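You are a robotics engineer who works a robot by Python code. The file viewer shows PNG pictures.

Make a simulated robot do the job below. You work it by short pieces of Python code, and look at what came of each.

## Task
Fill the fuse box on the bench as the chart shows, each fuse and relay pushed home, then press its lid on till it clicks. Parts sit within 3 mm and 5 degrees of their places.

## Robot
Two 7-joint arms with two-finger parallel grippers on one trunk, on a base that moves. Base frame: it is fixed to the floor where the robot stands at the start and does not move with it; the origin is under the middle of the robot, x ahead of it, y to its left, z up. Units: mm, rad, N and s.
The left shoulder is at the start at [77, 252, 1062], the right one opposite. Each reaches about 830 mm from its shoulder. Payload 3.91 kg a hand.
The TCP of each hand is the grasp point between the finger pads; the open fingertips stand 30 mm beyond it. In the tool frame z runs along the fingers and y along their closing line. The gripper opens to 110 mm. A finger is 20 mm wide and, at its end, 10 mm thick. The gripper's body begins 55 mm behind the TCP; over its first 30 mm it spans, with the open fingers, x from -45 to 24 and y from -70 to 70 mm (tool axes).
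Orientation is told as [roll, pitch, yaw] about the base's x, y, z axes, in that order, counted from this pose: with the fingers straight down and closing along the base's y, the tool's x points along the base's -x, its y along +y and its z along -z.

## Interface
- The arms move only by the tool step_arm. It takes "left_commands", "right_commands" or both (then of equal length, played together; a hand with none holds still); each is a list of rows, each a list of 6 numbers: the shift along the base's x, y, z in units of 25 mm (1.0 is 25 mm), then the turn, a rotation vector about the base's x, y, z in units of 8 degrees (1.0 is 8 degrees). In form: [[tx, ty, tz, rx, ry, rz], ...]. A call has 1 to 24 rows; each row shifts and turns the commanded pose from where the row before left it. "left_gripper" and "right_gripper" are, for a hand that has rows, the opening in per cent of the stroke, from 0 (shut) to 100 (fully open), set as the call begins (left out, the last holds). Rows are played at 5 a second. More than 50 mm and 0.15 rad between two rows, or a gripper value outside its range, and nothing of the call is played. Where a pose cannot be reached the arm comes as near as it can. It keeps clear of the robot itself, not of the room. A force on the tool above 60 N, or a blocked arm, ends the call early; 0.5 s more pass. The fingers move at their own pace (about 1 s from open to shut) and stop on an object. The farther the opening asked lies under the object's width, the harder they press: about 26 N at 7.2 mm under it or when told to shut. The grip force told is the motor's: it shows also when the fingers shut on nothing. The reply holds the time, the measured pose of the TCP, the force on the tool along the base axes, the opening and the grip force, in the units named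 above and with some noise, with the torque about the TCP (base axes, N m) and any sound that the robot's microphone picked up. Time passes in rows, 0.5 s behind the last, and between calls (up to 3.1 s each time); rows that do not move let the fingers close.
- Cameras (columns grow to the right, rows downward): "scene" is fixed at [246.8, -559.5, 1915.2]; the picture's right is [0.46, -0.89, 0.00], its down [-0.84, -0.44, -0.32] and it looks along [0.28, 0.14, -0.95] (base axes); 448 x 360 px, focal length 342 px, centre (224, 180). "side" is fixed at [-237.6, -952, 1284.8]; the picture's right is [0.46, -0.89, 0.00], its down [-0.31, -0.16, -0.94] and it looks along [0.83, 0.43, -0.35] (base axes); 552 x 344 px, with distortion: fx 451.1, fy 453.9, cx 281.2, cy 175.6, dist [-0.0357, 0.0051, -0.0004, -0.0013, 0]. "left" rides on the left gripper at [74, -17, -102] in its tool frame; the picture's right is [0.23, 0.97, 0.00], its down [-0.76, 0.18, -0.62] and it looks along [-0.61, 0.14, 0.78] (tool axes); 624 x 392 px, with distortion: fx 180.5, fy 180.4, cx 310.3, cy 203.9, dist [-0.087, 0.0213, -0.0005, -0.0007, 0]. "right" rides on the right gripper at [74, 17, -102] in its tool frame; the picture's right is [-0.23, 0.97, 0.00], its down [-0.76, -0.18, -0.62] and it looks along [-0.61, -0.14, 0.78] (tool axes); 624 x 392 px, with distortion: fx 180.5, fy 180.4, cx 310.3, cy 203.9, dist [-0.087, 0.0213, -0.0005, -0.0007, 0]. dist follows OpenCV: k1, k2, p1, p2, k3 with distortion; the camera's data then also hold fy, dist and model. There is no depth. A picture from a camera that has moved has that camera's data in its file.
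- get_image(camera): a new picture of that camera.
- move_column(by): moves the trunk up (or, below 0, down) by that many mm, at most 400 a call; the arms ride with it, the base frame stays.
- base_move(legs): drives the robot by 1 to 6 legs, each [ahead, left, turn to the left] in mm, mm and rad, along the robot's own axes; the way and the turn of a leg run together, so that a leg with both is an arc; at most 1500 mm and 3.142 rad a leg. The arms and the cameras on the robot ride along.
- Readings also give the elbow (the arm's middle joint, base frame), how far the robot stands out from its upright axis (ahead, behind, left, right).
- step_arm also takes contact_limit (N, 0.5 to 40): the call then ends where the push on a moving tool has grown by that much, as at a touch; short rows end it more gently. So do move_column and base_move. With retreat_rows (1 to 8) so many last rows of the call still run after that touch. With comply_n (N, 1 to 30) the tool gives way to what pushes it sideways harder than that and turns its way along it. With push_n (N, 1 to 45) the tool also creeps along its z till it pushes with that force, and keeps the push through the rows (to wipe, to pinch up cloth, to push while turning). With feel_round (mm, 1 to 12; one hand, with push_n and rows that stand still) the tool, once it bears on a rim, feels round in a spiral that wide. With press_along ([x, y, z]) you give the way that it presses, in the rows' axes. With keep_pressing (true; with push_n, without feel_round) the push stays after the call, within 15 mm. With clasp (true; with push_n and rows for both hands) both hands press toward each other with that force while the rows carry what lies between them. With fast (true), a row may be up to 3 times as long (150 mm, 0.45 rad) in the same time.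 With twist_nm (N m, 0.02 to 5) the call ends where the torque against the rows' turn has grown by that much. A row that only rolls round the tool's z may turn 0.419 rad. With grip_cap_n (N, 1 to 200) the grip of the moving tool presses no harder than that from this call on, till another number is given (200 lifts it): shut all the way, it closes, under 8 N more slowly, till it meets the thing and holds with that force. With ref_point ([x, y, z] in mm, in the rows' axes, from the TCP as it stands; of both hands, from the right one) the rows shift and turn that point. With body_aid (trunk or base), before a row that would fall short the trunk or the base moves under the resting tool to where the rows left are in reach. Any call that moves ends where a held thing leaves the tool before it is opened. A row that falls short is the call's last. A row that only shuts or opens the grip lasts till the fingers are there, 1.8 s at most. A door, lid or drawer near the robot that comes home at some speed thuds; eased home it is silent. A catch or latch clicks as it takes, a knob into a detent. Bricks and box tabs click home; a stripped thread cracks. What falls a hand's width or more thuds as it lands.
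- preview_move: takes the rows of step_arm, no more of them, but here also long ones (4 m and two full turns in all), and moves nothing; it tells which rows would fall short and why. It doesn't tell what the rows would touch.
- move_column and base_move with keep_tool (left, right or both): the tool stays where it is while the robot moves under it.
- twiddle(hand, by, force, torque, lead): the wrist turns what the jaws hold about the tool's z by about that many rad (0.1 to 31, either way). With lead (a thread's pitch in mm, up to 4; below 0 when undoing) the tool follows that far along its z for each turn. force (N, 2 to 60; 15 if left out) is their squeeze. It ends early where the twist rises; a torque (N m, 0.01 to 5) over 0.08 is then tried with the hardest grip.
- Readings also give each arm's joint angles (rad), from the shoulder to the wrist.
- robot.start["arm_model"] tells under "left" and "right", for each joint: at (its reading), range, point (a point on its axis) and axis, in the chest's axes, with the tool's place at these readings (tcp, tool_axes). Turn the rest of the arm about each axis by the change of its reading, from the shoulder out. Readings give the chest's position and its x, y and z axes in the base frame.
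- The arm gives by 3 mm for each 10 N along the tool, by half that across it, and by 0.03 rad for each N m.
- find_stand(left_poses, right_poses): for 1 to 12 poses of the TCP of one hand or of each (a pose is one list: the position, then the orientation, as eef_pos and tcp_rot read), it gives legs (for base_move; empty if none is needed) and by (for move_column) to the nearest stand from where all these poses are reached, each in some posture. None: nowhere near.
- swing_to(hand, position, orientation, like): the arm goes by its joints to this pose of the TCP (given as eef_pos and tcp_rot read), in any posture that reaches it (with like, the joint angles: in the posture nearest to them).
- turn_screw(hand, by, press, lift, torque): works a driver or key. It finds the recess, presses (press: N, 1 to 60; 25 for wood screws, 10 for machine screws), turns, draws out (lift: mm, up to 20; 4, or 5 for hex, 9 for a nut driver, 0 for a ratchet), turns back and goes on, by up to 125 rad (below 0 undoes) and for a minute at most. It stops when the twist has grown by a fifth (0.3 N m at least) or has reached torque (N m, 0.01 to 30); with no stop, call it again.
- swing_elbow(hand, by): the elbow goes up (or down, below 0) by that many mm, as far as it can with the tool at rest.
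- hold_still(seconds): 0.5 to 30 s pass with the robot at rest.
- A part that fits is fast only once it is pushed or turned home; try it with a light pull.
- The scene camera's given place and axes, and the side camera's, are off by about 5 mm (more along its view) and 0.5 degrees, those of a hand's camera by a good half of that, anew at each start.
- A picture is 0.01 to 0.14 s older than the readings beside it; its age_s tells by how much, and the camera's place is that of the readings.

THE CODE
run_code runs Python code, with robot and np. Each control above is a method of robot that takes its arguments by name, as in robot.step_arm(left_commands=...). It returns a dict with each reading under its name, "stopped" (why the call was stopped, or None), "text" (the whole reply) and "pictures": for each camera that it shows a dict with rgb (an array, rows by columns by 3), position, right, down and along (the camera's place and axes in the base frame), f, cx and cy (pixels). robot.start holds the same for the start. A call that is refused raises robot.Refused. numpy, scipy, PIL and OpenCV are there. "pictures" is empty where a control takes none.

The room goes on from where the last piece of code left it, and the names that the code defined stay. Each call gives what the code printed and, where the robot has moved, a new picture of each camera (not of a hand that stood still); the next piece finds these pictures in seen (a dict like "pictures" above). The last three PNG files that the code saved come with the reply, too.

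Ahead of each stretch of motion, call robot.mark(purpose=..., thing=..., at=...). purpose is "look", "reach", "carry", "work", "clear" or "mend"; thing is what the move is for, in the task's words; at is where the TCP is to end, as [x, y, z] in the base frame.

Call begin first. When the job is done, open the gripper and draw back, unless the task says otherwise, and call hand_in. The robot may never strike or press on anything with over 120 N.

Request:
begin()

```text
The code runs in /workdir/runs/start0.
clock: 0.0
left_eef_pos: [429.8, -47.1, 1143.1]
left_tcp_rot: [0.001, -0.001, 0.0]
left_force: [-0.6, 0.2, -0.4]
left_ft_torque: [0.01, -0.01, -0.01]
left_finger_gap: 109.9
left_gripper_force: 0.0
left_joint angles: [2.508, 0.003, -1.18, 1.361, 1.89, -2.011, 1.504]
left_elbow: [382.1, 225.4, 1195.3]
right_eef_pos: [304.4, -453.2, 1153.4]
right_tcp_rot: [0.001, -0.001, -0.002]
right_force: [-0.1, -0.2, 0.3]
right_ft_torque: [-0.03, 0.02, 0.03]
right_finger_gap: 110.1
right_gripper_force: 0.1
right_joint angles: [1.011, 2.133, 0.075, 1.929, 2.278, -1.864, 0.358]
right_elbow: [25.2, -536.3, 1237.4]
trunk travel left (down, up): [-325.0, 189.0]
robot x, y, heading: [-2.1, 3.9, 0.005]
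stands out: [481.0, 311.0, 316.0, 610.0]
chest position: [60.4, -0.2, 1072.2]
chest axes: [[0.8457, 0.0, -0.5337], [0.0, 1.0, 0.0], [0.5337, 0.0, 0.8457]]
at 0 s; pictures: scene, right, left, side
```

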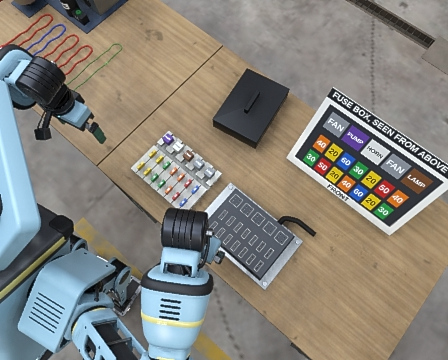

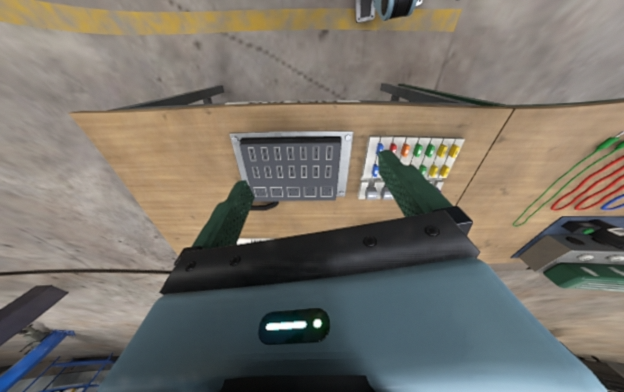

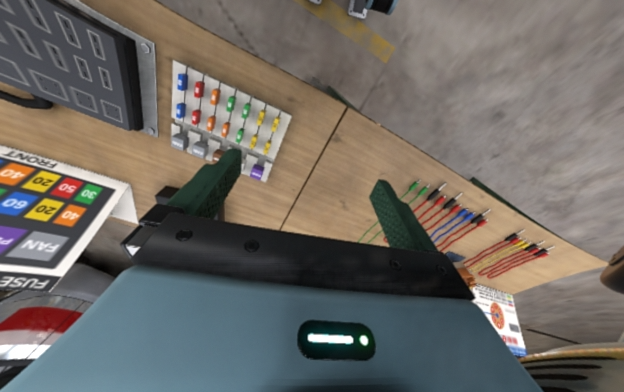

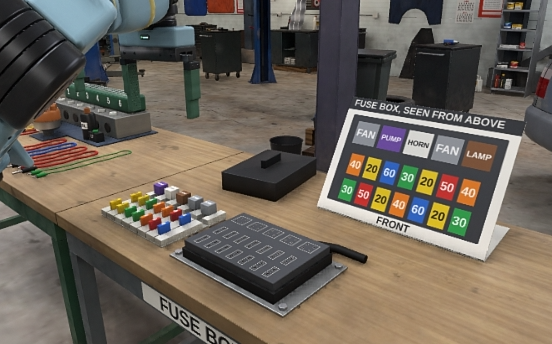

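```python
import cv2, os, json
from PIL import Image
print(robot.start.keys())
P=robot.start['pictures']
for k,v in P.items():
    print(k,{a:(b if a!='rgb' else b.shape) for a,b in v.items()})
print(robot.start['arm_model'])
def up(img,box,s,name):
    x0,y0,x1,y1=box
    im=cv2.resize(np.ascontiguousarray(img[y0:y1,x0:x1]),None,fx=s,fy=s,interpolation=cv2.INTER_CUBIC)
    Image.fromarray(im).save(name)
up(P['side']['rgb'],(80,80,552,330),3,'a.png')
up(P['scene']['rgb'],(110,50,448,300),4,'b.png')
up(P['right']['rgb'],(210,110,490,230),5,'c.png')
print(os.getcwd(),os.listdir('.'))
```

```text
dict_keys(['stopped', 'text', 'clock', 'left_eef_pos', 'left_tcp_rot', 'left_force', 'left_ft_torque', 'left_finger_gap', 'left_gripper_force', 'left_joint angles', 'left_elbow', 'right_eef_pos', 'right_tcp_rot', 'right_force', 'right_ft_torque', 'right_finger_gap', 'right_gripper_force', 'right_joint angles', 'right_elbow', 'trunk travel left (down, up)', 'robot x, y, heading', 'stands out', 'chest position', 'chest axes', 'pictures', 'arm_model'])
scene {'position': array([ 246.8, -559.5, 1915.2]), 'right': array([ 0.4592, -0.8883,  0.    ]), 'down': array([-0.8428, -0.4357, -0.3159]), 'along': array([ 0.2806,  0.145 , -0.9488]), 'f': 342.0, 'cx': 224.0, 'cy': 180.0, 'age_s': 0.014, 'rgb': (360, 448, 3)}
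right {'position': array([ 230.9, -435.6, 1257. ]), 'right': array([ 2.277e-01,  9.737e-01, -1.000e-04]), 'down': array([ 0.7612, -0.1779,  0.6237]), 'along': array([ 0.6073, -0.1421, -0.7817]), 'f': 180.5, 'cx': 310.3, 'cy': 203.9, 'fy': 180.4, 'dist': array([-0.087 ,  0.0213, -0.0005, -0.0007,  0.    ]), 'model': 'radial', 'age_s': 0.032, 'rgb': (392, 624, 3)}
left {'position': array([ 355.9,  -62.6, 1246. ]), 'right': array([-0.228 ,  0.9737,  0.0024]), 'down': array([0.7626, 0.177 , 0.6223]), 'along': array([ 0.6054,  0.1437, -0.7828]), 'f': 180.5, 'cx': 310.3, 'cy': 203.9, 'fy': 180.4, 'dist': array([-0.087 ,  0.0213, -0.0005, -0.0007,  0.    ]), 'model': 'radial', 'age_s': 0.014, 'rgb': (392, 624, 3)}
side {'position': array([-237.6, -952. , 1284.8]), 'right': array([ 0.4613, -0.8873,  0.    ]), 'down': array([-0.3128, -0.1626, -0.9358]), 'along': array([ 0.8303,  0.4317, -0.3526]), 'f': 451.1, 'cx': 281.2, 'cy': 175.6, 'fy': 453.9, 'dist': array([-0.0357,  0.0051, -0.0004, -0.0013,  0.    ]), 'model': 'radial', 'age_s': 0.02, 'rgb': (344, 552, 3)}
{'left': {'at': [2.50786, 0.00419, -1.17949, 1.36083, 1.88984, -2.0101, 1.50447], 'range': [[-1.15192, 2.96706], [-0.40143, 2.56563], [-2.56563, 2.56563], [0.03491, 2.51327], [-2.86234, 2.86234], [-2.00713, 2.00713], [-3.00197, 3.00197]], 'point': [[20.0, 182.0, 0.0], [20.0, 252.0, 0.0], [79.1, 252.4, 80.5], [207.9, 225.7, 275.1], [210.0, 142.8, 335.8], [173.4, -45.9, 417.7], [202.7, -45.9, 371.1]], 'axis': [[0.0, -1.0, 0.0], [-0.8059, 0.0, 0.5921], [-0.5921, -0.0042, -0.8059], [0.7459, -0.3814, -0.5461], [0.175, 0.9032, -0.3919], [-0.8442, -0.0672, -0.5318], [-0.5329, -0.0005, 0.8462]], 'slides': [False, False, False, False, False, False, False], 'tcp': [274.7, -45.8, 256.9], 'tool_axes': [[-0.8461, -0.0008, -0.5329], [-0.001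, 1.0, 0.0], [0.5329, 0.0005, -0.8462]]}, 'right': {'at': [1.0102, 2.13314, 0.07522, 1.92946, 2.27748, -1.86384, 0.35692], 'range': [[-1.15192, 2.96706], [-0.40143, 2.56563], [-2.56563, 2.56563], [0.03491, 2.51327], [-2.86234, 2.86234], [-2.00713, 2.00713], [-3.00197, 3.00197]], 'point': [[20.0, -182.0, 0.0], [20.0, -252.0, 0.0], [-25.1, -336.5, 28.3], [-116.0, -532.4, 120.7], [-64.2, -522.8, 209.0], [62.1, -452.9, 360.0], [91.4, -452.9, 313.5]], 'axis': [[0.0, -1.0, 0.0], [-0.5317, 0.0, -0.8469], [-0.4515, -0.846, 0.2835], [-0.7545, 0.5316, 0.3849], [0.6045, 0.3345, 0.723], [0.2955, -0.937, 0.1864], [0.5336, 0.0, -0.8457]], 'slides': [False, False, False, False, False, False, False], 'tcp': [163.4, -452.9, 199.3], 'tool_axes': [[-0.8457, 0.0001, -0.5336], [0.0, 1.0, 0.0001], [0.5336, 0.0, -0.8457]]}}
/workdir/runs/start0 ['now.json', '.link', '.new', 'a.png', '.mark', 'c.png', '.shown', 'printed.txt', 'pics', 'b.png']
at 0 s; pictures: a.png, b.png, c.png
```

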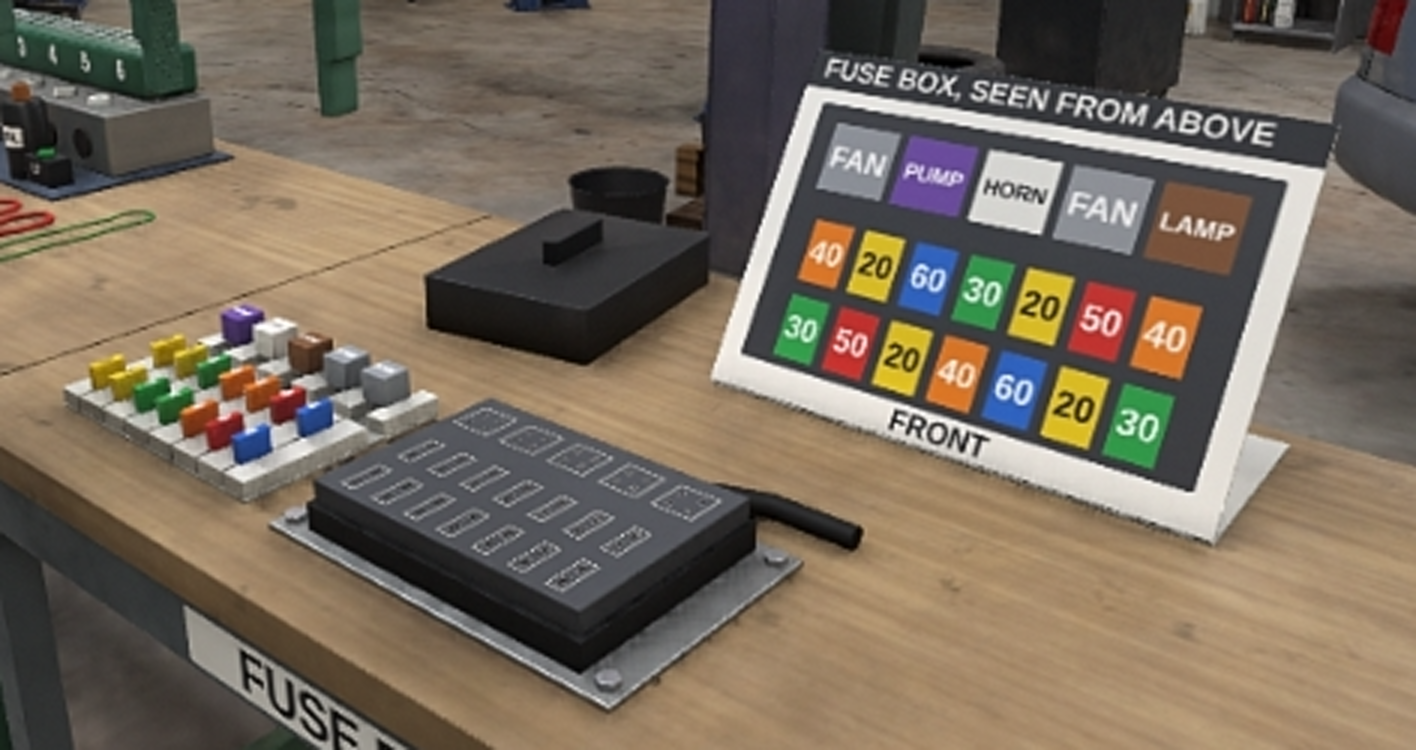

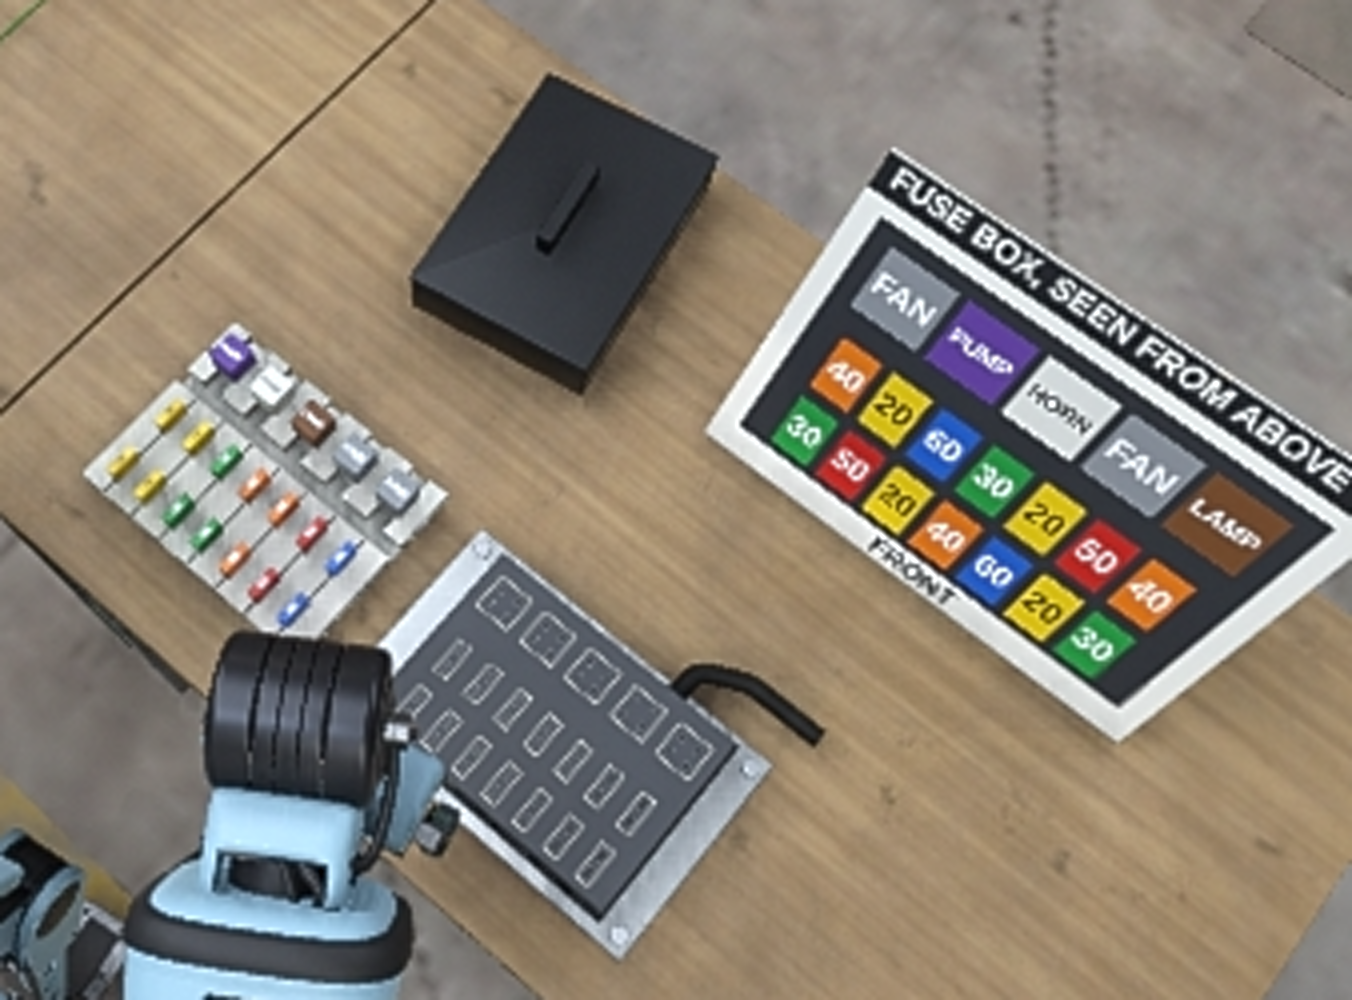

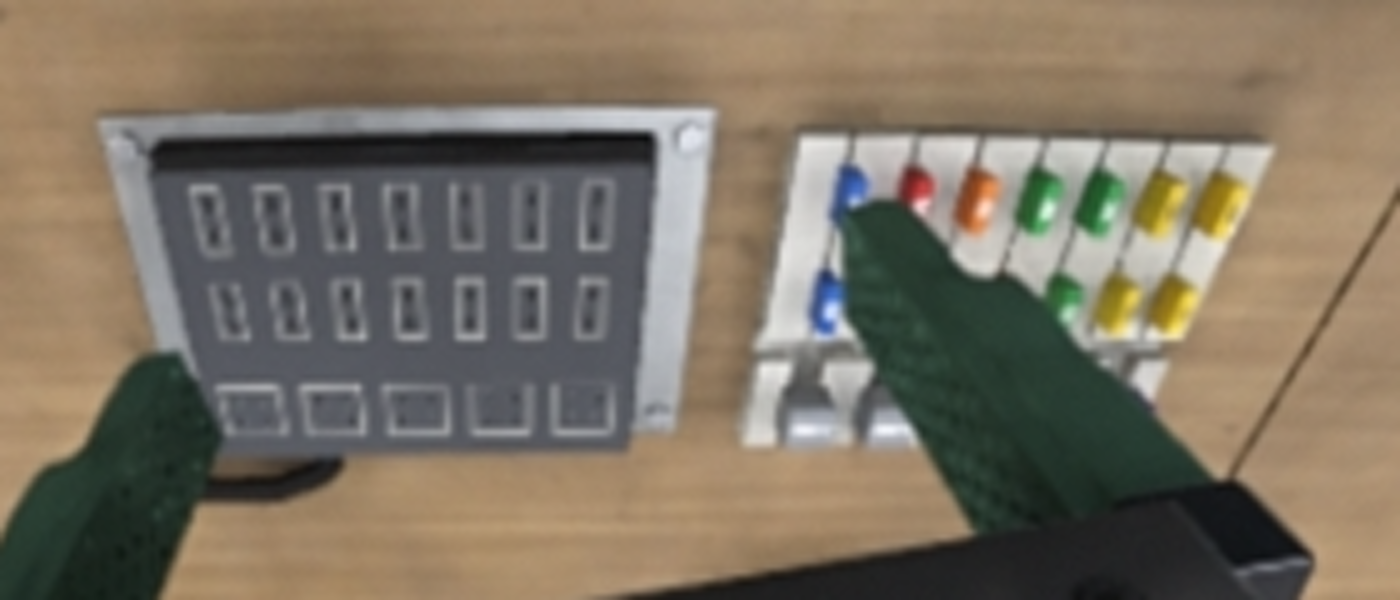

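```python
import time
def grab(cam,n=8):
    ims=[];last=None;pos=[];R=[]
    for i in range(n):
        r=robot.get_image(camera=cam)
        p=r['pictures'][cam] if 'pictures' in r else r
        ims.append(p['rgb'].astype(np.float32));last=p
        pos.append(p['position']);R.append(np.array([p['right'],p['down'],p['along']]))
    d=dict(last); d['rgb']=np.clip(np.mean(ims,0)+.5,0,255).astype(np.uint8); d['avg']=np.mean(ims,0); d['all']=ims
    d['poss']=np.array(pos);d['Rs']=np.array(R)
    return d
t=time.time()
r=robot.get_image(camera='right'); print(r.keys()); print(r['text'])
S0={c:grab(c,10) for c in ['scene','side','right','left']}
print(time.time()-t)
for c in S0:
    a=np.array(S0[c]['all']); print(c,a.std(0).mean(), S0[c]['poss'].std(0))
up(S0['side']['rgb'],(90,170,370,325),5,'a.png')
up(S0['scene']['rgb'],(120,115,320,300),6,'b.png')
up(S0['left']['rgb'],(0,0,320,200),4,'c.png')
```

```text
dict_keys(['stopped', 'text', 'taken', 'pictures'])
taken
16.243351459503174
scene 0.7054859 [0.00000000e+00 0.00000000e+00 2.27373675e-13]
side 0.7060269 [2.84217094e-14 0.00000000e+00 2.27373675e-13]
right 6.3438993 [2.84217094e-14 0.00000000e+00 0.00000000e+00]
left 3.3922312 [5.68434189e-14 7.10542736e-15 0.00000000e+00]
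at 0 s; pictures: a.png, b.png, c.png
```

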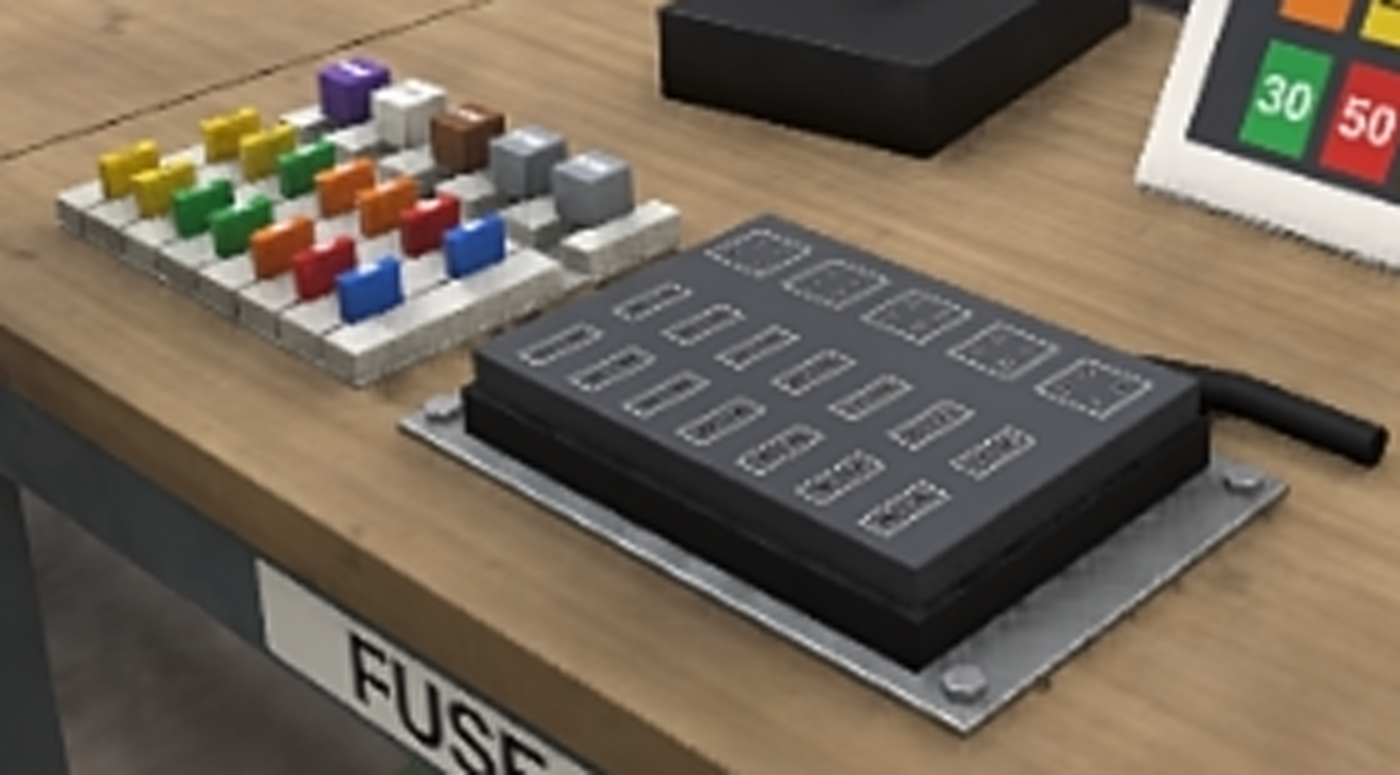

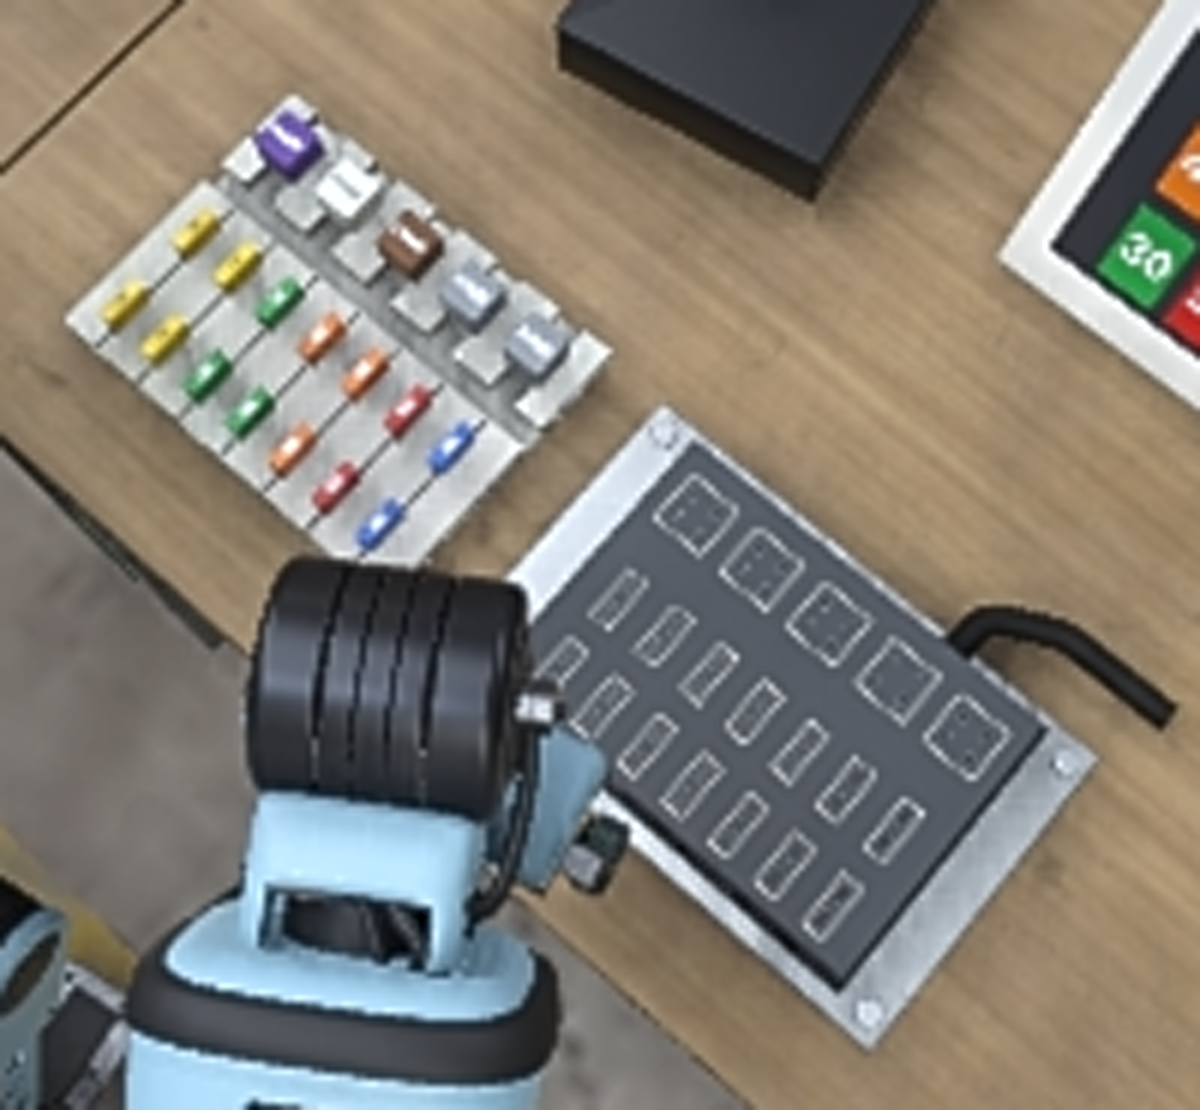

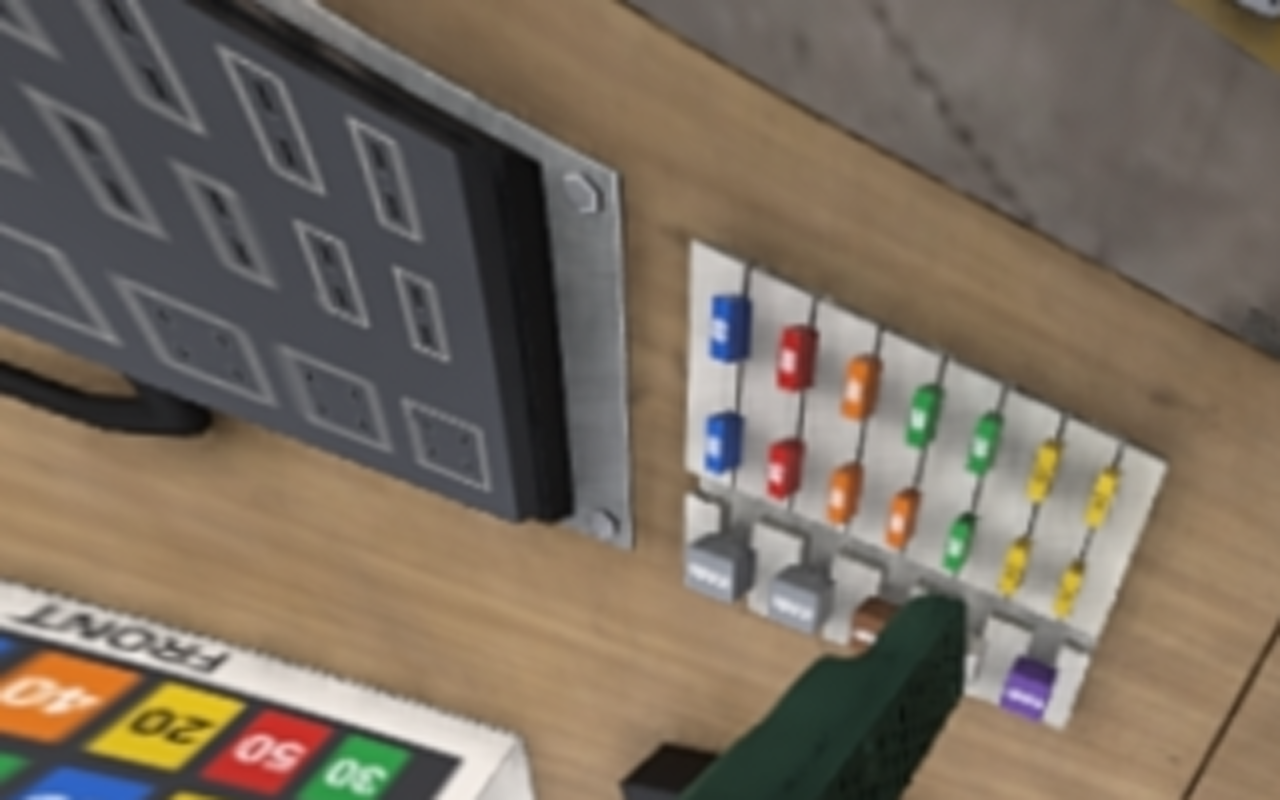

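```python
from scipy.spatial.transform import Rotation as Rot
from scipy.optimize import least_squares
def camR(p): 
    R=np.array([p['right'],p['down'],p['along']],float)
    U,_,Vt=np.linalg.svd(R); return U@Vt
def K(p): return np.array([[p['f'],0,p['cx']],[0,p.get('fy',p['f']),p['cy']],[0,0,1]],float)
def proj(p,X):
    X=np.atleast_2d(np.array(X,float)); Y=(X-p['position'])@camR(p).T
    x=Y[:,0]/Y[:,2];y=Y[:,1]/Y[:,2]
    d=p.get('dist',np.zeros(5)); r2=x*x+y*y
    k=1+d[0]*r2+d[1]*r2**2+d[4]*r2**3
    xd=x*k+2*d[2]*x*y+d[3]*(r2+2*x*x); yd=y*k+d[2]*(r2+2*y*y)+2*d[3]*x*y
    return np.c_[xd*p['f']+p['cx'],yd*p.get('fy',p['f'])+p['cy']]
def ray(p,uv):
    uv=np.array(uv,float).reshape(-1,1,2)
    n=cv2.undistortPointsIter(uv,K(p),np.array(p.get('dist',np.zeros(5)),float),None,None,(3,100,1e-9)).reshape(-1,2)
    d=np.c_[n,np.ones(len(n))]@camR(p); return d/np.linalg.norm(d,axis=1,keepdims=True)
def onz(p,uv,z):
    d=ray(p,uv); t=(z-p['position'][2])/d[:,2]; return p['position']+d*t[:,None]
def tri(obs):
    A=np.zeros((3,3));b=np.zeros(3)
    for p,uv in obs:
        d=ray(p,uv)[0];M=np.eye(3)-np.outer(d,d);A+=M;b+=M@p['position']
    X=np.linalg.solve(A,b)
    return X,[np.round(proj(p,X)[0]-uv,1) for p,uv in obs]
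def un(uv,off,s): return np.array(off)+(np.array(uv)+.5)/s-.5
sd=lambda uv:(S0['side'],un(uv,(90,170),5)); sc=lambda uv:(S0['scene'],un(uv,(120,115),6)); lf=lambda uv:(S0['left'],un(uv,(0,0),4)); rt=lambda uv:(S0['right'],un(uv,(210,110),5))
np.set_printoptions(precision=2,suppress=True,linewidth=160)
pts={'plateFR':[sd((965,733)),sc((870,1050)),rt((98,120))],
'plateBR':[sd((1288,487)),sc((1098,760))],
'plateFL':[sd((400,427)),lf((620,173)),rt((716,108))],
'plateBL':[sc((665,405)),lf((632,548)),rt((676,430))],
'topBL':[sd((765,213)),sc((695,440)),lf((518,520)),rt((628,448))],
'topFL':[sd((473,352)),lf((455,150)),rt((650,163))],
'topFR':[sd((918,572)),sc((843,975)),rt((153,172))],
'topBR':[sd((1200,378)),sc((1047,728))],
'blueF':[sd((370,268)),sc((380,523)),lf((720,330))],
'blueB':[sd((475,226)),sc((452,447)),lf((716,445))],
'yelF0':[sd((128,150)),sc((126,303)),lf((1102,500)),rt((1228,210))],
'yelB0':[sd((230,117)),sc((196,231)),lf((1070,592)),rt((1178,310))],
'purple':[sd((354,67)),sc((288,138)),lf((1026,697))],
'fanR':[sd((592,163)),sc((537,343)),lf((710,577))],
'trayFL':[sd((57,195)),sc((66,318)),lf((1166,464)),rt((1272,146))],
'trayFR':[sd((355,348)),lf((692,240)),rt((800,134))],
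}
for k,o in pts.items():
    X,e=tri(o);print(k,X,e)
a=lambda uv:(S0['side'],un(uv,(80,80),3)); b=lambda uv:(S0['scene'],un(uv,(110,50),4))
for k,o in {'lid1':[a((426,275)),b((412,273))],'lid2':[a((586,318)),b((586,368))],'lid3':[a((709,232)),b((718,157))],'lid4':[a((568,208)),b((551,73))],'lid2b':[a((586,363)),b((582,393))],'h1':[a((548,241)),b((545,236))],'h2':[a((597,219)),b((593,167))]}.items():
    X,e=tri(o);print(k,X,e)
```

```text
plateFR [ 317.   -666.26  799.23] [array([-0.1, -0.2]), array([ 0.3, -0.2]), array([-0.1, -0.5])]
plateBR [ 507.6  -711.81  801.18] [array([-0.2,  0. ]), array([ 0.1, -0. ])]
plateFL [ 382.74 -365.09  800.31] [array([-0.8, -0.4]), array([0.6, 1.7]), array([-0.9, -0.6])]
plateBL [ 577.51 -409.36  800.68] [array([-1. ,  0.2]), array([0.4, 1. ]), array([-1.1,  0.2])]
topBL [ 554.06 -439.94  841.73] [array([-0.3,  0.1]), array([-0.8,  0.6]), array([0.7, 1.3]), array([-0.9,  0.5])]
topFL [ 388.49 -403.55  841.81] [array([-0.6, -0.1]), array([0.5, 1.3]), array([-0.5, -0.3])]
topFR [ 340.68 -634.54  837.34] [array([-0.7,  0.4]), array([ 0.1, -0.2]), array([-0.4,  0.3])]
topBR [ 500.5  -675.55  844.31] [array([-0.1,  0. ]), array([ 0.1, -0. ])]
blueF [ 435.35 -309.46  835.94] [array([0. , 0.2]), array([-0.6,  0.7]), array([-0.2,  1.7])]
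blueB [ 491.91 -322.62  834.73] [array([0.1, 0.4]), array([-0.6,  0.5]), array([-0.4,  1.3])]
yelF0 [ 479.54 -114.78  834.15] [array([-0. ,  0.8]), array([-1.9,  0.6]), array([-1.2,  1.5]), array([-0.9,  0.9])]
yelB0 [ 536.57 -127.03  832.58] [array([-0. ,  0.9]), array([-1.6,  0.4]), array([-1. ,  1.2]), array([-0.7,  0.7])]
purple [ 610.31 -147.47  838.35] [array([0.6, 0.7]), array([-1.1,  0.3]), array([-0.8,  1.1])]
fanR [ 565.96 -336.25  840.33] [array([0.5, 0.2]), array([-0.6,  0.2]), array([-0.2,  0.5])]
trayFL [459.28 -83.04 812.67] [array([-0.1,  0.2]), array([-1.4,  1.2]), array([-0.6,  2.1]), array([-0.8,  0.8])]
trayFR [ 400.18 -327.22  817.51] [array([-0.9,  0.3]), array([-0.3,  0.8]), array([-0.2,  0.1])]
lid1 [ 746.51 -253.72  847.52] [array([ 0.8, -0.1]), array([-0.7,  0.1])]
lid2 [ 738.52 -427.94  839.42] [array([ 0.6, -0.1]), array([-0.5,  0.1])]
lid3 [ 973.88 -444.51  852.45] [array([ 0.7, -0.1]), array([-0.6,  0.1])]
lid4 [ 988.16 -271.7   848.82] [array([ 0.4, -0.1]), array([-0.4,  0.1])]
lid2b [ 733.57 -430.38  798.79] [array([ 0.6, -0.1]), array([-0.5,  0.1])]
h1 [ 818.01 -345.92  874.16] [array([ 1. , -0.1]), array([-0.8,  0.1])]
h2 [ 899.97 -353.92  873.65] [array([ 0.6, -0.1]), array([-0.5,  0.1])]
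at 0 s; pictures: none, as the robot has not moved
```

```python
def frame(c,yaw):
    return np.array(c,float),Rot.from_euler('z',yaw,degrees=True).as_matrix()
def rect(p,c,yaw,hx,hy,s,key='rgb'):
    # top view: up = local +x, left = local +y
    c,R=frame(c,yaw)
    xs=hx-(np.arange(int(2*hx*s))+.5)/s; ys=hy-(np.arange(int(2*hy*s))+.5)/s
    XX,YY=np.meshgrid(xs,ys,indexing='ij')
    W=np.c_[XX.ravel(),YY.ravel(),np.zeros(XX.size)]@R.T+c
    uv=proj(p,W).astype(np.float32).reshape(XX.shape+(2,))
    return cv2.remap(p[key],uv[...,0],uv[...,1],cv2.INTER_CUBIC)
def grid(im,hx,hy,s,step=10):
    im=im.copy()
    ov=im.copy()
    for x in np.arange(-int(hx//step)*step,hx+.1,step):
        v=int(round((hx-x)*s-.5)); cv2.line(ov,(0,v),(im.shape[1],v),(255,0,0) if x==0 else (0,255,255),1)
    for y in np.arange(-int(hy//step)*step,hy+.1,step):
        u=int(round((hy-y)*s-.5)); cv2.line(ov,(u,0),(u,im.shape[0]),(255,0,0) if y==0 else (0,255,255),1)
    return cv2.addWeighted(im,.75,ov,.25,0)
ims=[grid(rect(S0[c],(446,-538.5,841),-13.2,100,135,3),100,135,3) for c in ['scene','side','right','left']]
Image.fromarray(np.vstack([np.hstack(ims[:2]),np.hstack(ims[2:])])).save('a.png')
ims=[grid(rect(S0[c],(520,-225,835),-13.2,100,135,3),100,135,3) for c in ['scene','side','right','left']]
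Image.fromarray(np.vstack([np.hstack(ims[:2]),np.hstack(ims[2:])])).save('b.png')
def row(d,rv=(0,0,0)): return list(np.array(d,float)/25)+list(np.array(rv,float)/8)
cur=np.array(robot.start['right_eef_pos'])
for tgt,yw in [((566,-336,855),-13),((610,-147,855),-13),((480,-115,855),-13),((365,-625,865),-13),((500,-655,865),-13),((859,-350,885),85),((859,-350,885),-95)]:
    r=robot.preview_move(right_commands=[row((tgt[0]-cur[0],tgt[1]-cur[1],930-cur[2]),(0,0,yw)),row((0,0,tgt[2]-930))])
    print(tgt,yw,r['text'])
```

```text
(566, -336, 855) -13 every row is in reach
(610, -147, 855) -13 right hand would fall short: row 1, 2 (row 1: joint 2 at its end (1 is at the shoulder); short by 57.0 mm and 0.017 rad; another posture of the arm reaches the last pose; with body_aid the robot looks for a place from which the rows are in reach)
(480, -115, 855) -13 right hand would fall short: row 1, 2 (row 1: the arm would meet the other arm; short by 47.0 mm and 0.017 rad; another posture of the arm reaches the last pose; with body_aid the robot looks for a place from which the rows are in reach)
(365, -625, 865) -13 every row is in reach
(500, -655, 865) -13 every row is in reach
(859, -350, 885) 85 right hand would fall short: row 1, 2 (row 1: joint 2 at its end (1 is at the shoulder); short by 216.0 mm and 0.524 rad; no clear posture reaches the last pose from here; it does with the base 200.0 mm ahead and 0.0 to the left; with body_aid the robot looks for a place from which the rows are in reach)
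(859, -350, 885) -95 right hand would fall short: row 1, 2 (row 1: joint 2 at its end (1 is at the shoulder); short by 216.0 mm and 0.593 rad; no clear posture reaches the last pose from here; it does with the base 200.0 mm ahead and 0.0 to the left; with body_aid the robot looks for a place from which the rows are in reach)
at 0 s; pictures: scene, side, a.png, b.png
```

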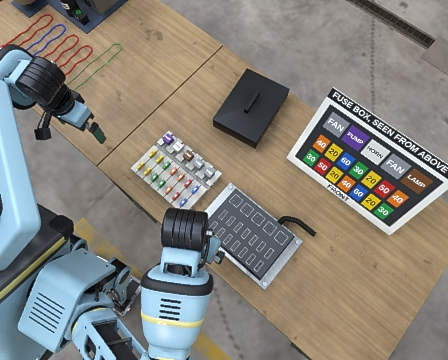

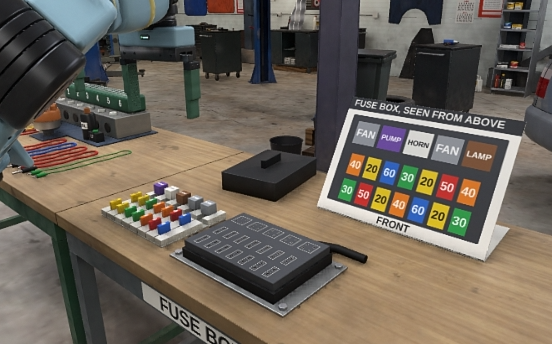

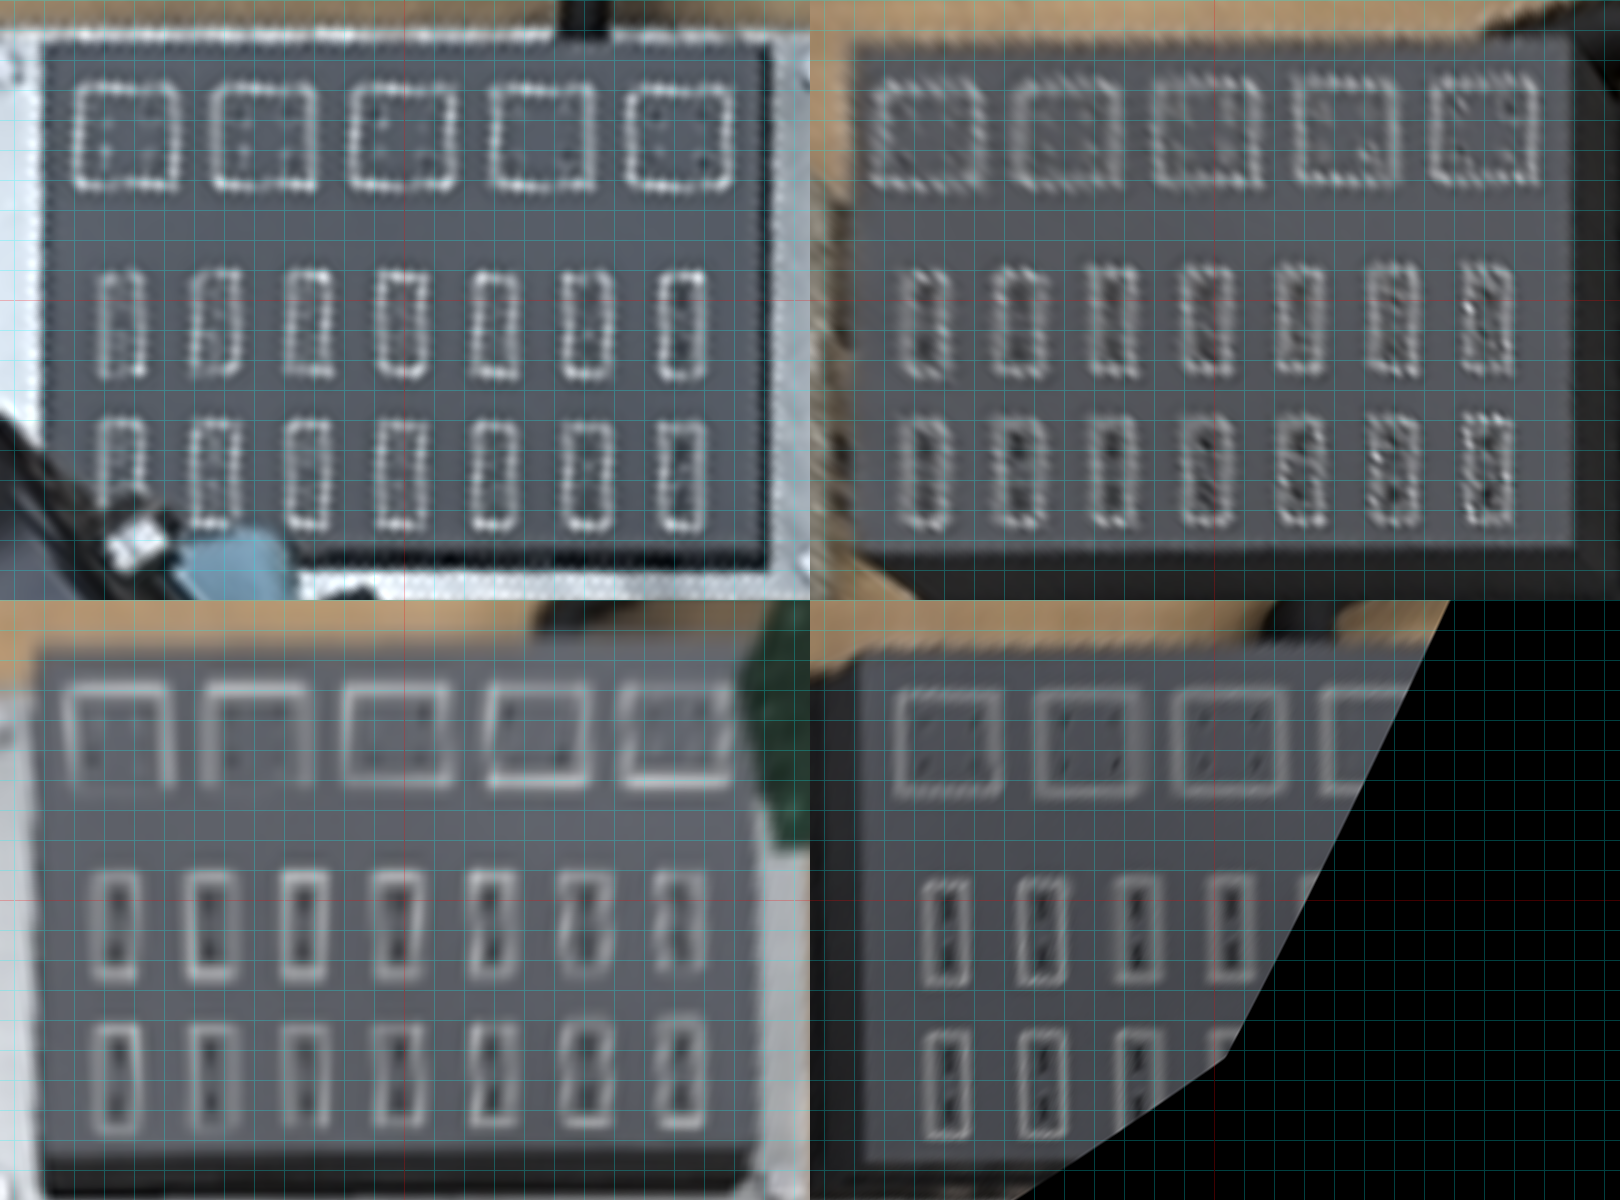

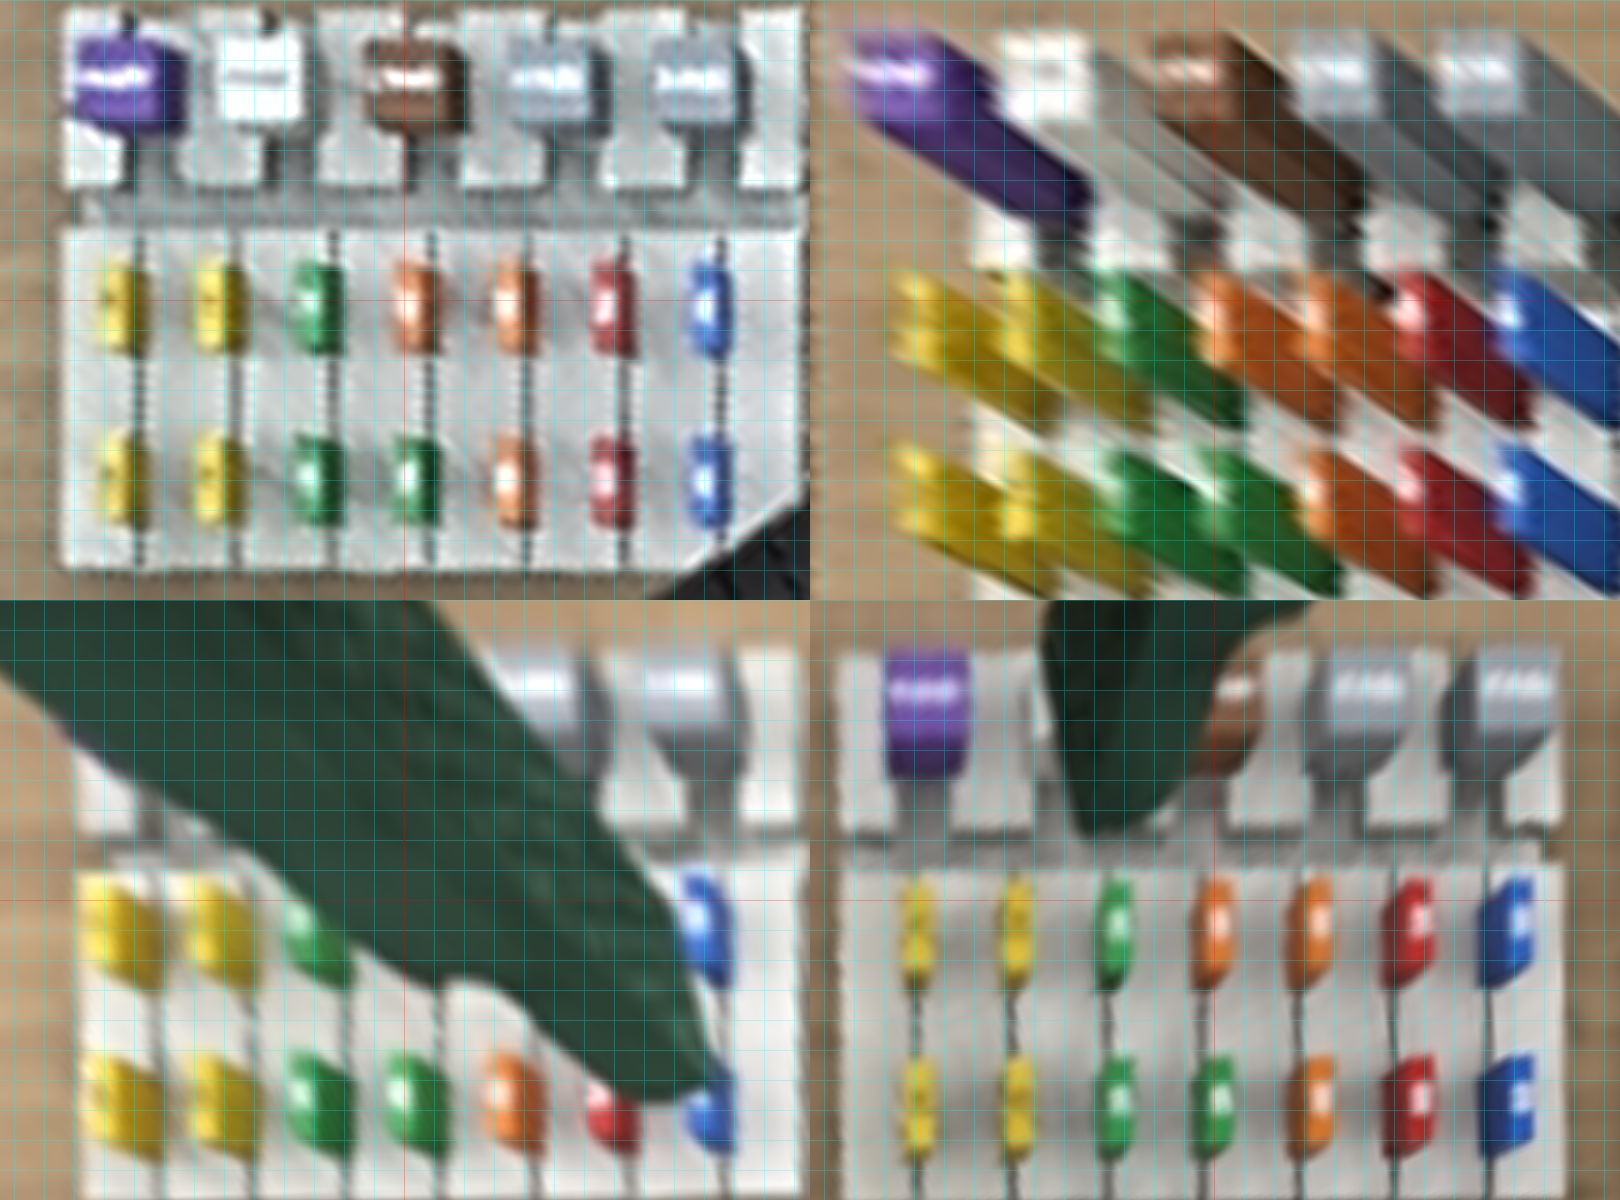

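```python
AM=robot.start['arm_model']
def fk(side,q,chest=None):
    m=AM[side]; T=np.eye(4); pts=[]
    for i in range(7):
        a=np.array(m['axis'][i]);a/=np.linalg.norm(a);p=np.array(m['point'][i])
        pts.append(T[:3,:3]@p+T[:3,3])
        R=Rot.from_rotvec(a*(q[i]-m['at'][i])).as_matrix()
        Ti=np.eye(4);Ti[:3,:3]=R;Ti[:3,3]=p-R@p;T=T@Ti
    P=T[:3,:3]@np.array(m['tcp'])+T[:3,3]; Rt=T[:3,:3]@np.array(m['tool_axes']).T
    cp,cR=chest if chest else CH
    return cR@P+cp,cR@Rt,[cR@p+cp for p in pts]
CH=(np.array(robot.start['chest position']),np.array(robot.start['chest axes']).T)
R0=np.diag([-1.,1,-1])
def toolR(rpy): return Rot.from_euler('xyz',rpy).as_matrix()@R0
p,R,pts_=fk('right',AM['right']['at']);print(p,R,pts_[3])
def ik(side,P,rpy,q0,w=1.0,chest=None):
    rg=np.array(AM[side]['range']);Rt=toolR(rpy)
    def f(q):
        p,R,_=fk(side,q,chest); return np.r_[p-P,300*Rot.from_matrix(R@Rt.T).as_rotvec(),w*(q-q0)]
    s=least_squares(f,np.clip(q0,rg[:,0]+.01,rg[:,1]-.01),bounds=(rg[:,0],rg[:,1]))
    return s.x,np.linalg.norm(s.fun[:6]),fk(side,s.x,chest)[2][3]
y0=np.radians(-13)
poses=[[610,-147,855,0,0,y0],[480,-115,850,0,0,y0],[566,-336,920,0,0,y0],[365,-625,865,0,0,y0],[500,-655,865,0,0,y0],[446,-538,900,0,0,np.radians(77)],[859,-350,885,0,0,np.radians(-5)],[859,-350,960,0,0,np.radians(-5)]]
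print(robot.find_stand(right_poses=poses[:6]))
print(robot.find_stand(right_poses=poses))
for P in poses:
    print(P[:3],*ik('right',np.array(P[:3]),P[3:],np.array([1.5,.9,-.5,1.3,1.2,-1.2,0.])))
```

```text
[ 304.95 -453.1  1153.54] [[-1.  0. -0.]
 [ 0.  1.  0.]
 [ 0.  0. -1.]] [  26.72 -532.6  1236.19]
{'stopped': None, 'text': 'legs: [[75.0, -75.0, 0.0]]\nby: 0.0', 'legs': [[75.0, -75.0, 0.0]], 'by': 0.0, 'pictures': {}}
{'stopped': None, 'text': 'legs: [[75.0, -75.0, 0.0], [0.0, 0.0, 0.524]]\nby: 0.0', 'legs': [[75.0, -75.0, 0.0], [0.0, 0.0, 0.524]], 'by': 0.0, 'pictures': {}}
[610, -147, 855] [ 1.71  0.3  -0.87  1.32  0.99 -1.96  0.98] 0.00609345938693651 [ 381.07 -328.08  944.61]
[480, -115, 850] [ 1.61  0.44 -0.99  1.88  1.19 -2.01  1.44] 0.010416939049254885 [ 355.91 -371.04  920.27]
[566, -336, 920] [ 1.76  0.79 -0.84  1.56  1.27 -2.01  0.83] 0.006788937900251342 [ 317.52 -472.65  988.08]
[365, -625, 865] [ 1.34  1.76 -0.93  1.69  1.69 -1.41  0.19] 0.006765131356499293 [  62.77 -583.64 1101.87]
[500, -655, 865] [ 1.55  1.16 -0.62  1.05  1.17 -1.79 -0.04] 0.0037168568733221717 [ 215.16 -550.15  998.96]
[446, -538, 900] [ 1.37  1.41 -0.62  1.7   1.48 -1.78 -1.11] 0.005253025888701856 [ 145.9  -577.72 1029.6 ]
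[859, -350, 885] [ 2.09  0.19 -0.89  0.19  0.89 -1.43  0.04] 122.76049864246303 [ 408.91 -293.72 1065.58]
[859, -350, 960] [ 2.19  0.2  -0.96  0.19  0.95 -1.51  0.04] 126.70009193384196 [ 406.86 -293.46 1098.81]
at 0 s; pictures: scene, side
```

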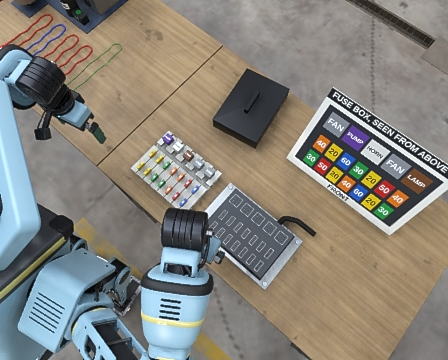

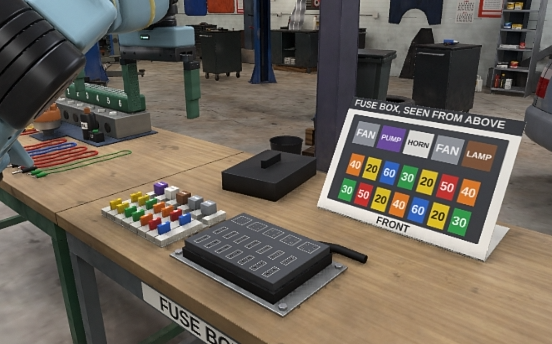

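```python
def best_post(P,rpy,chest=None,side='right',seeds=None):
    rg=np.array(AM[side]['range']);Rt=toolR(rpy)
    out=[]
    seeds=seeds or [np.array([1.7,.9,-.3,1.3,1.3,-1.5,0.5]),np.array([1.01,2.13,0.07,1.93,2.28,-1.86,0.36]),np.array([2.3,.9,-.8,1.3,1.8,-1.5,0.8])]
    for q0 in seeds:
        def f(q):
            p,R,_=fk(side,q,chest); m=np.minimum(q-rg[:,0],rg[:,1]-q)
            return np.r_[p-P,300*Rot.from_matrix(R@Rt.T).as_rotvec(),2*np.exp(-m/.25)]
        s=least_squares(f,q0,bounds=(rg[:,0],rg[:,1]),max_nfev=80)
        q=s.x;m=np.minimum(q-rg[:,0],rg[:,1]-q)
        out.append((np.linalg.norm(s.fun[:6]),m.min(),m.argmin()+1,q,fk(side,q,chest)[2][3]))
    return out
for P in poses[:6]:
    print(P[:3])
    for o in best_post(np.array(P[:3]),P[3:]): print('   ',*[np.round(x,2) for x in o])
```

```text
[610, -147, 855]
    0.0 0.6 6 [ 2.25  0.42 -1.82  1.32  1.73 -1.4   1.1 ] [ 392.05 -360.61 1091.21]
    37.57 0.0 2 [-1.04  2.57  1.57  1.51  1.54 -1.48  1.16] [ 372.65 -408.34 1052.1 ]
    0.0 0.6 6 [ 2.25  0.42 -1.82  1.32  1.73 -1.4   1.1 ] [ 392.05 -360.61 1091.21]
[480, -115, 850]
    0.0 0.62 6 [ 2.27  0.55 -1.8   1.88  1.63 -1.39  1.54] [ 375.16 -400.1  1094.76]
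    3.25 0.0 2 [-1.05  2.57  1.56  1.89  1.52 -1.54  1.54] [ 372.49 -408.34 1047.85]
    0.0 0.62 6 [ 2.27  0.55 -1.8   1.88  1.63 -1.39  1.54] [ 375.16 -400.1  1094.76]
[566, -336, 920]
    0.0 0.47 6 [ 2.41  0.9  -1.83  1.56  1.74 -1.53  0.86] [ 301.1  -494.28 1116.39]
    0.01 0.3 2 [-0.63  2.27  1.16  1.56  1.81 -1.46  0.85] [ 299.86 -490.14 1136.02]
    0.0 0.47 6 [ 2.41  0.9  -1.83  1.56  1.74 -1.53  0.86] [ 301.1  -494.28 1116.39]
[365, -625, 865]
    0.0 0.71 2 [ 0.93  1.85 -0.67  1.69  1.81 -1.27  0.16] [  72.12 -577.08 1139.73]
    0.0 0.71 2 [ 0.93  1.85 -0.67  1.69  1.81 -1.27  0.16] [  72.12 -577.08 1139.73]
    0.0 0.69 6 [ 1.05  1.82 -0.74  1.69  1.76 -1.32  0.17] [  68.04 -579.98 1126.04]
[500, -655, 865]
    0.02 0.47 6 [ 2.18  1.26 -1.66  1.05  1.61 -1.54  0.01] [ 206.34 -560.47 1064.7 ]
    0.03 0.39 6 [ 1.94  1.26 -1.3   1.05  1.48 -1.62  0.01] [ 206.55 -559.91 1044.17]
    0.0 0.5 6 [ 2.26  1.26 -1.78  1.05  1.65 -1.51  0.01] [ 206.74 -560.17 1071.32]
[446, -538, 900]
    0.0 0.37 6 [ 2.3   1.47 -1.67  1.7   1.6  -1.64 -1.11] [ 140.92 -580.2  1069.27]
    0.0 0.67 6 [ 0.19  1.89  0.19  1.7   1.85 -1.34 -1.16] [ 145.28 -566.17 1153.69]
    0.0 0.37 6 [ 2.3   1.47 -1.67  1.7   1.6  -1.64 -1.11] [ 140.92 -580.2  1069.27]
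at 0 s; pictures: none, as the robot has not moved
```

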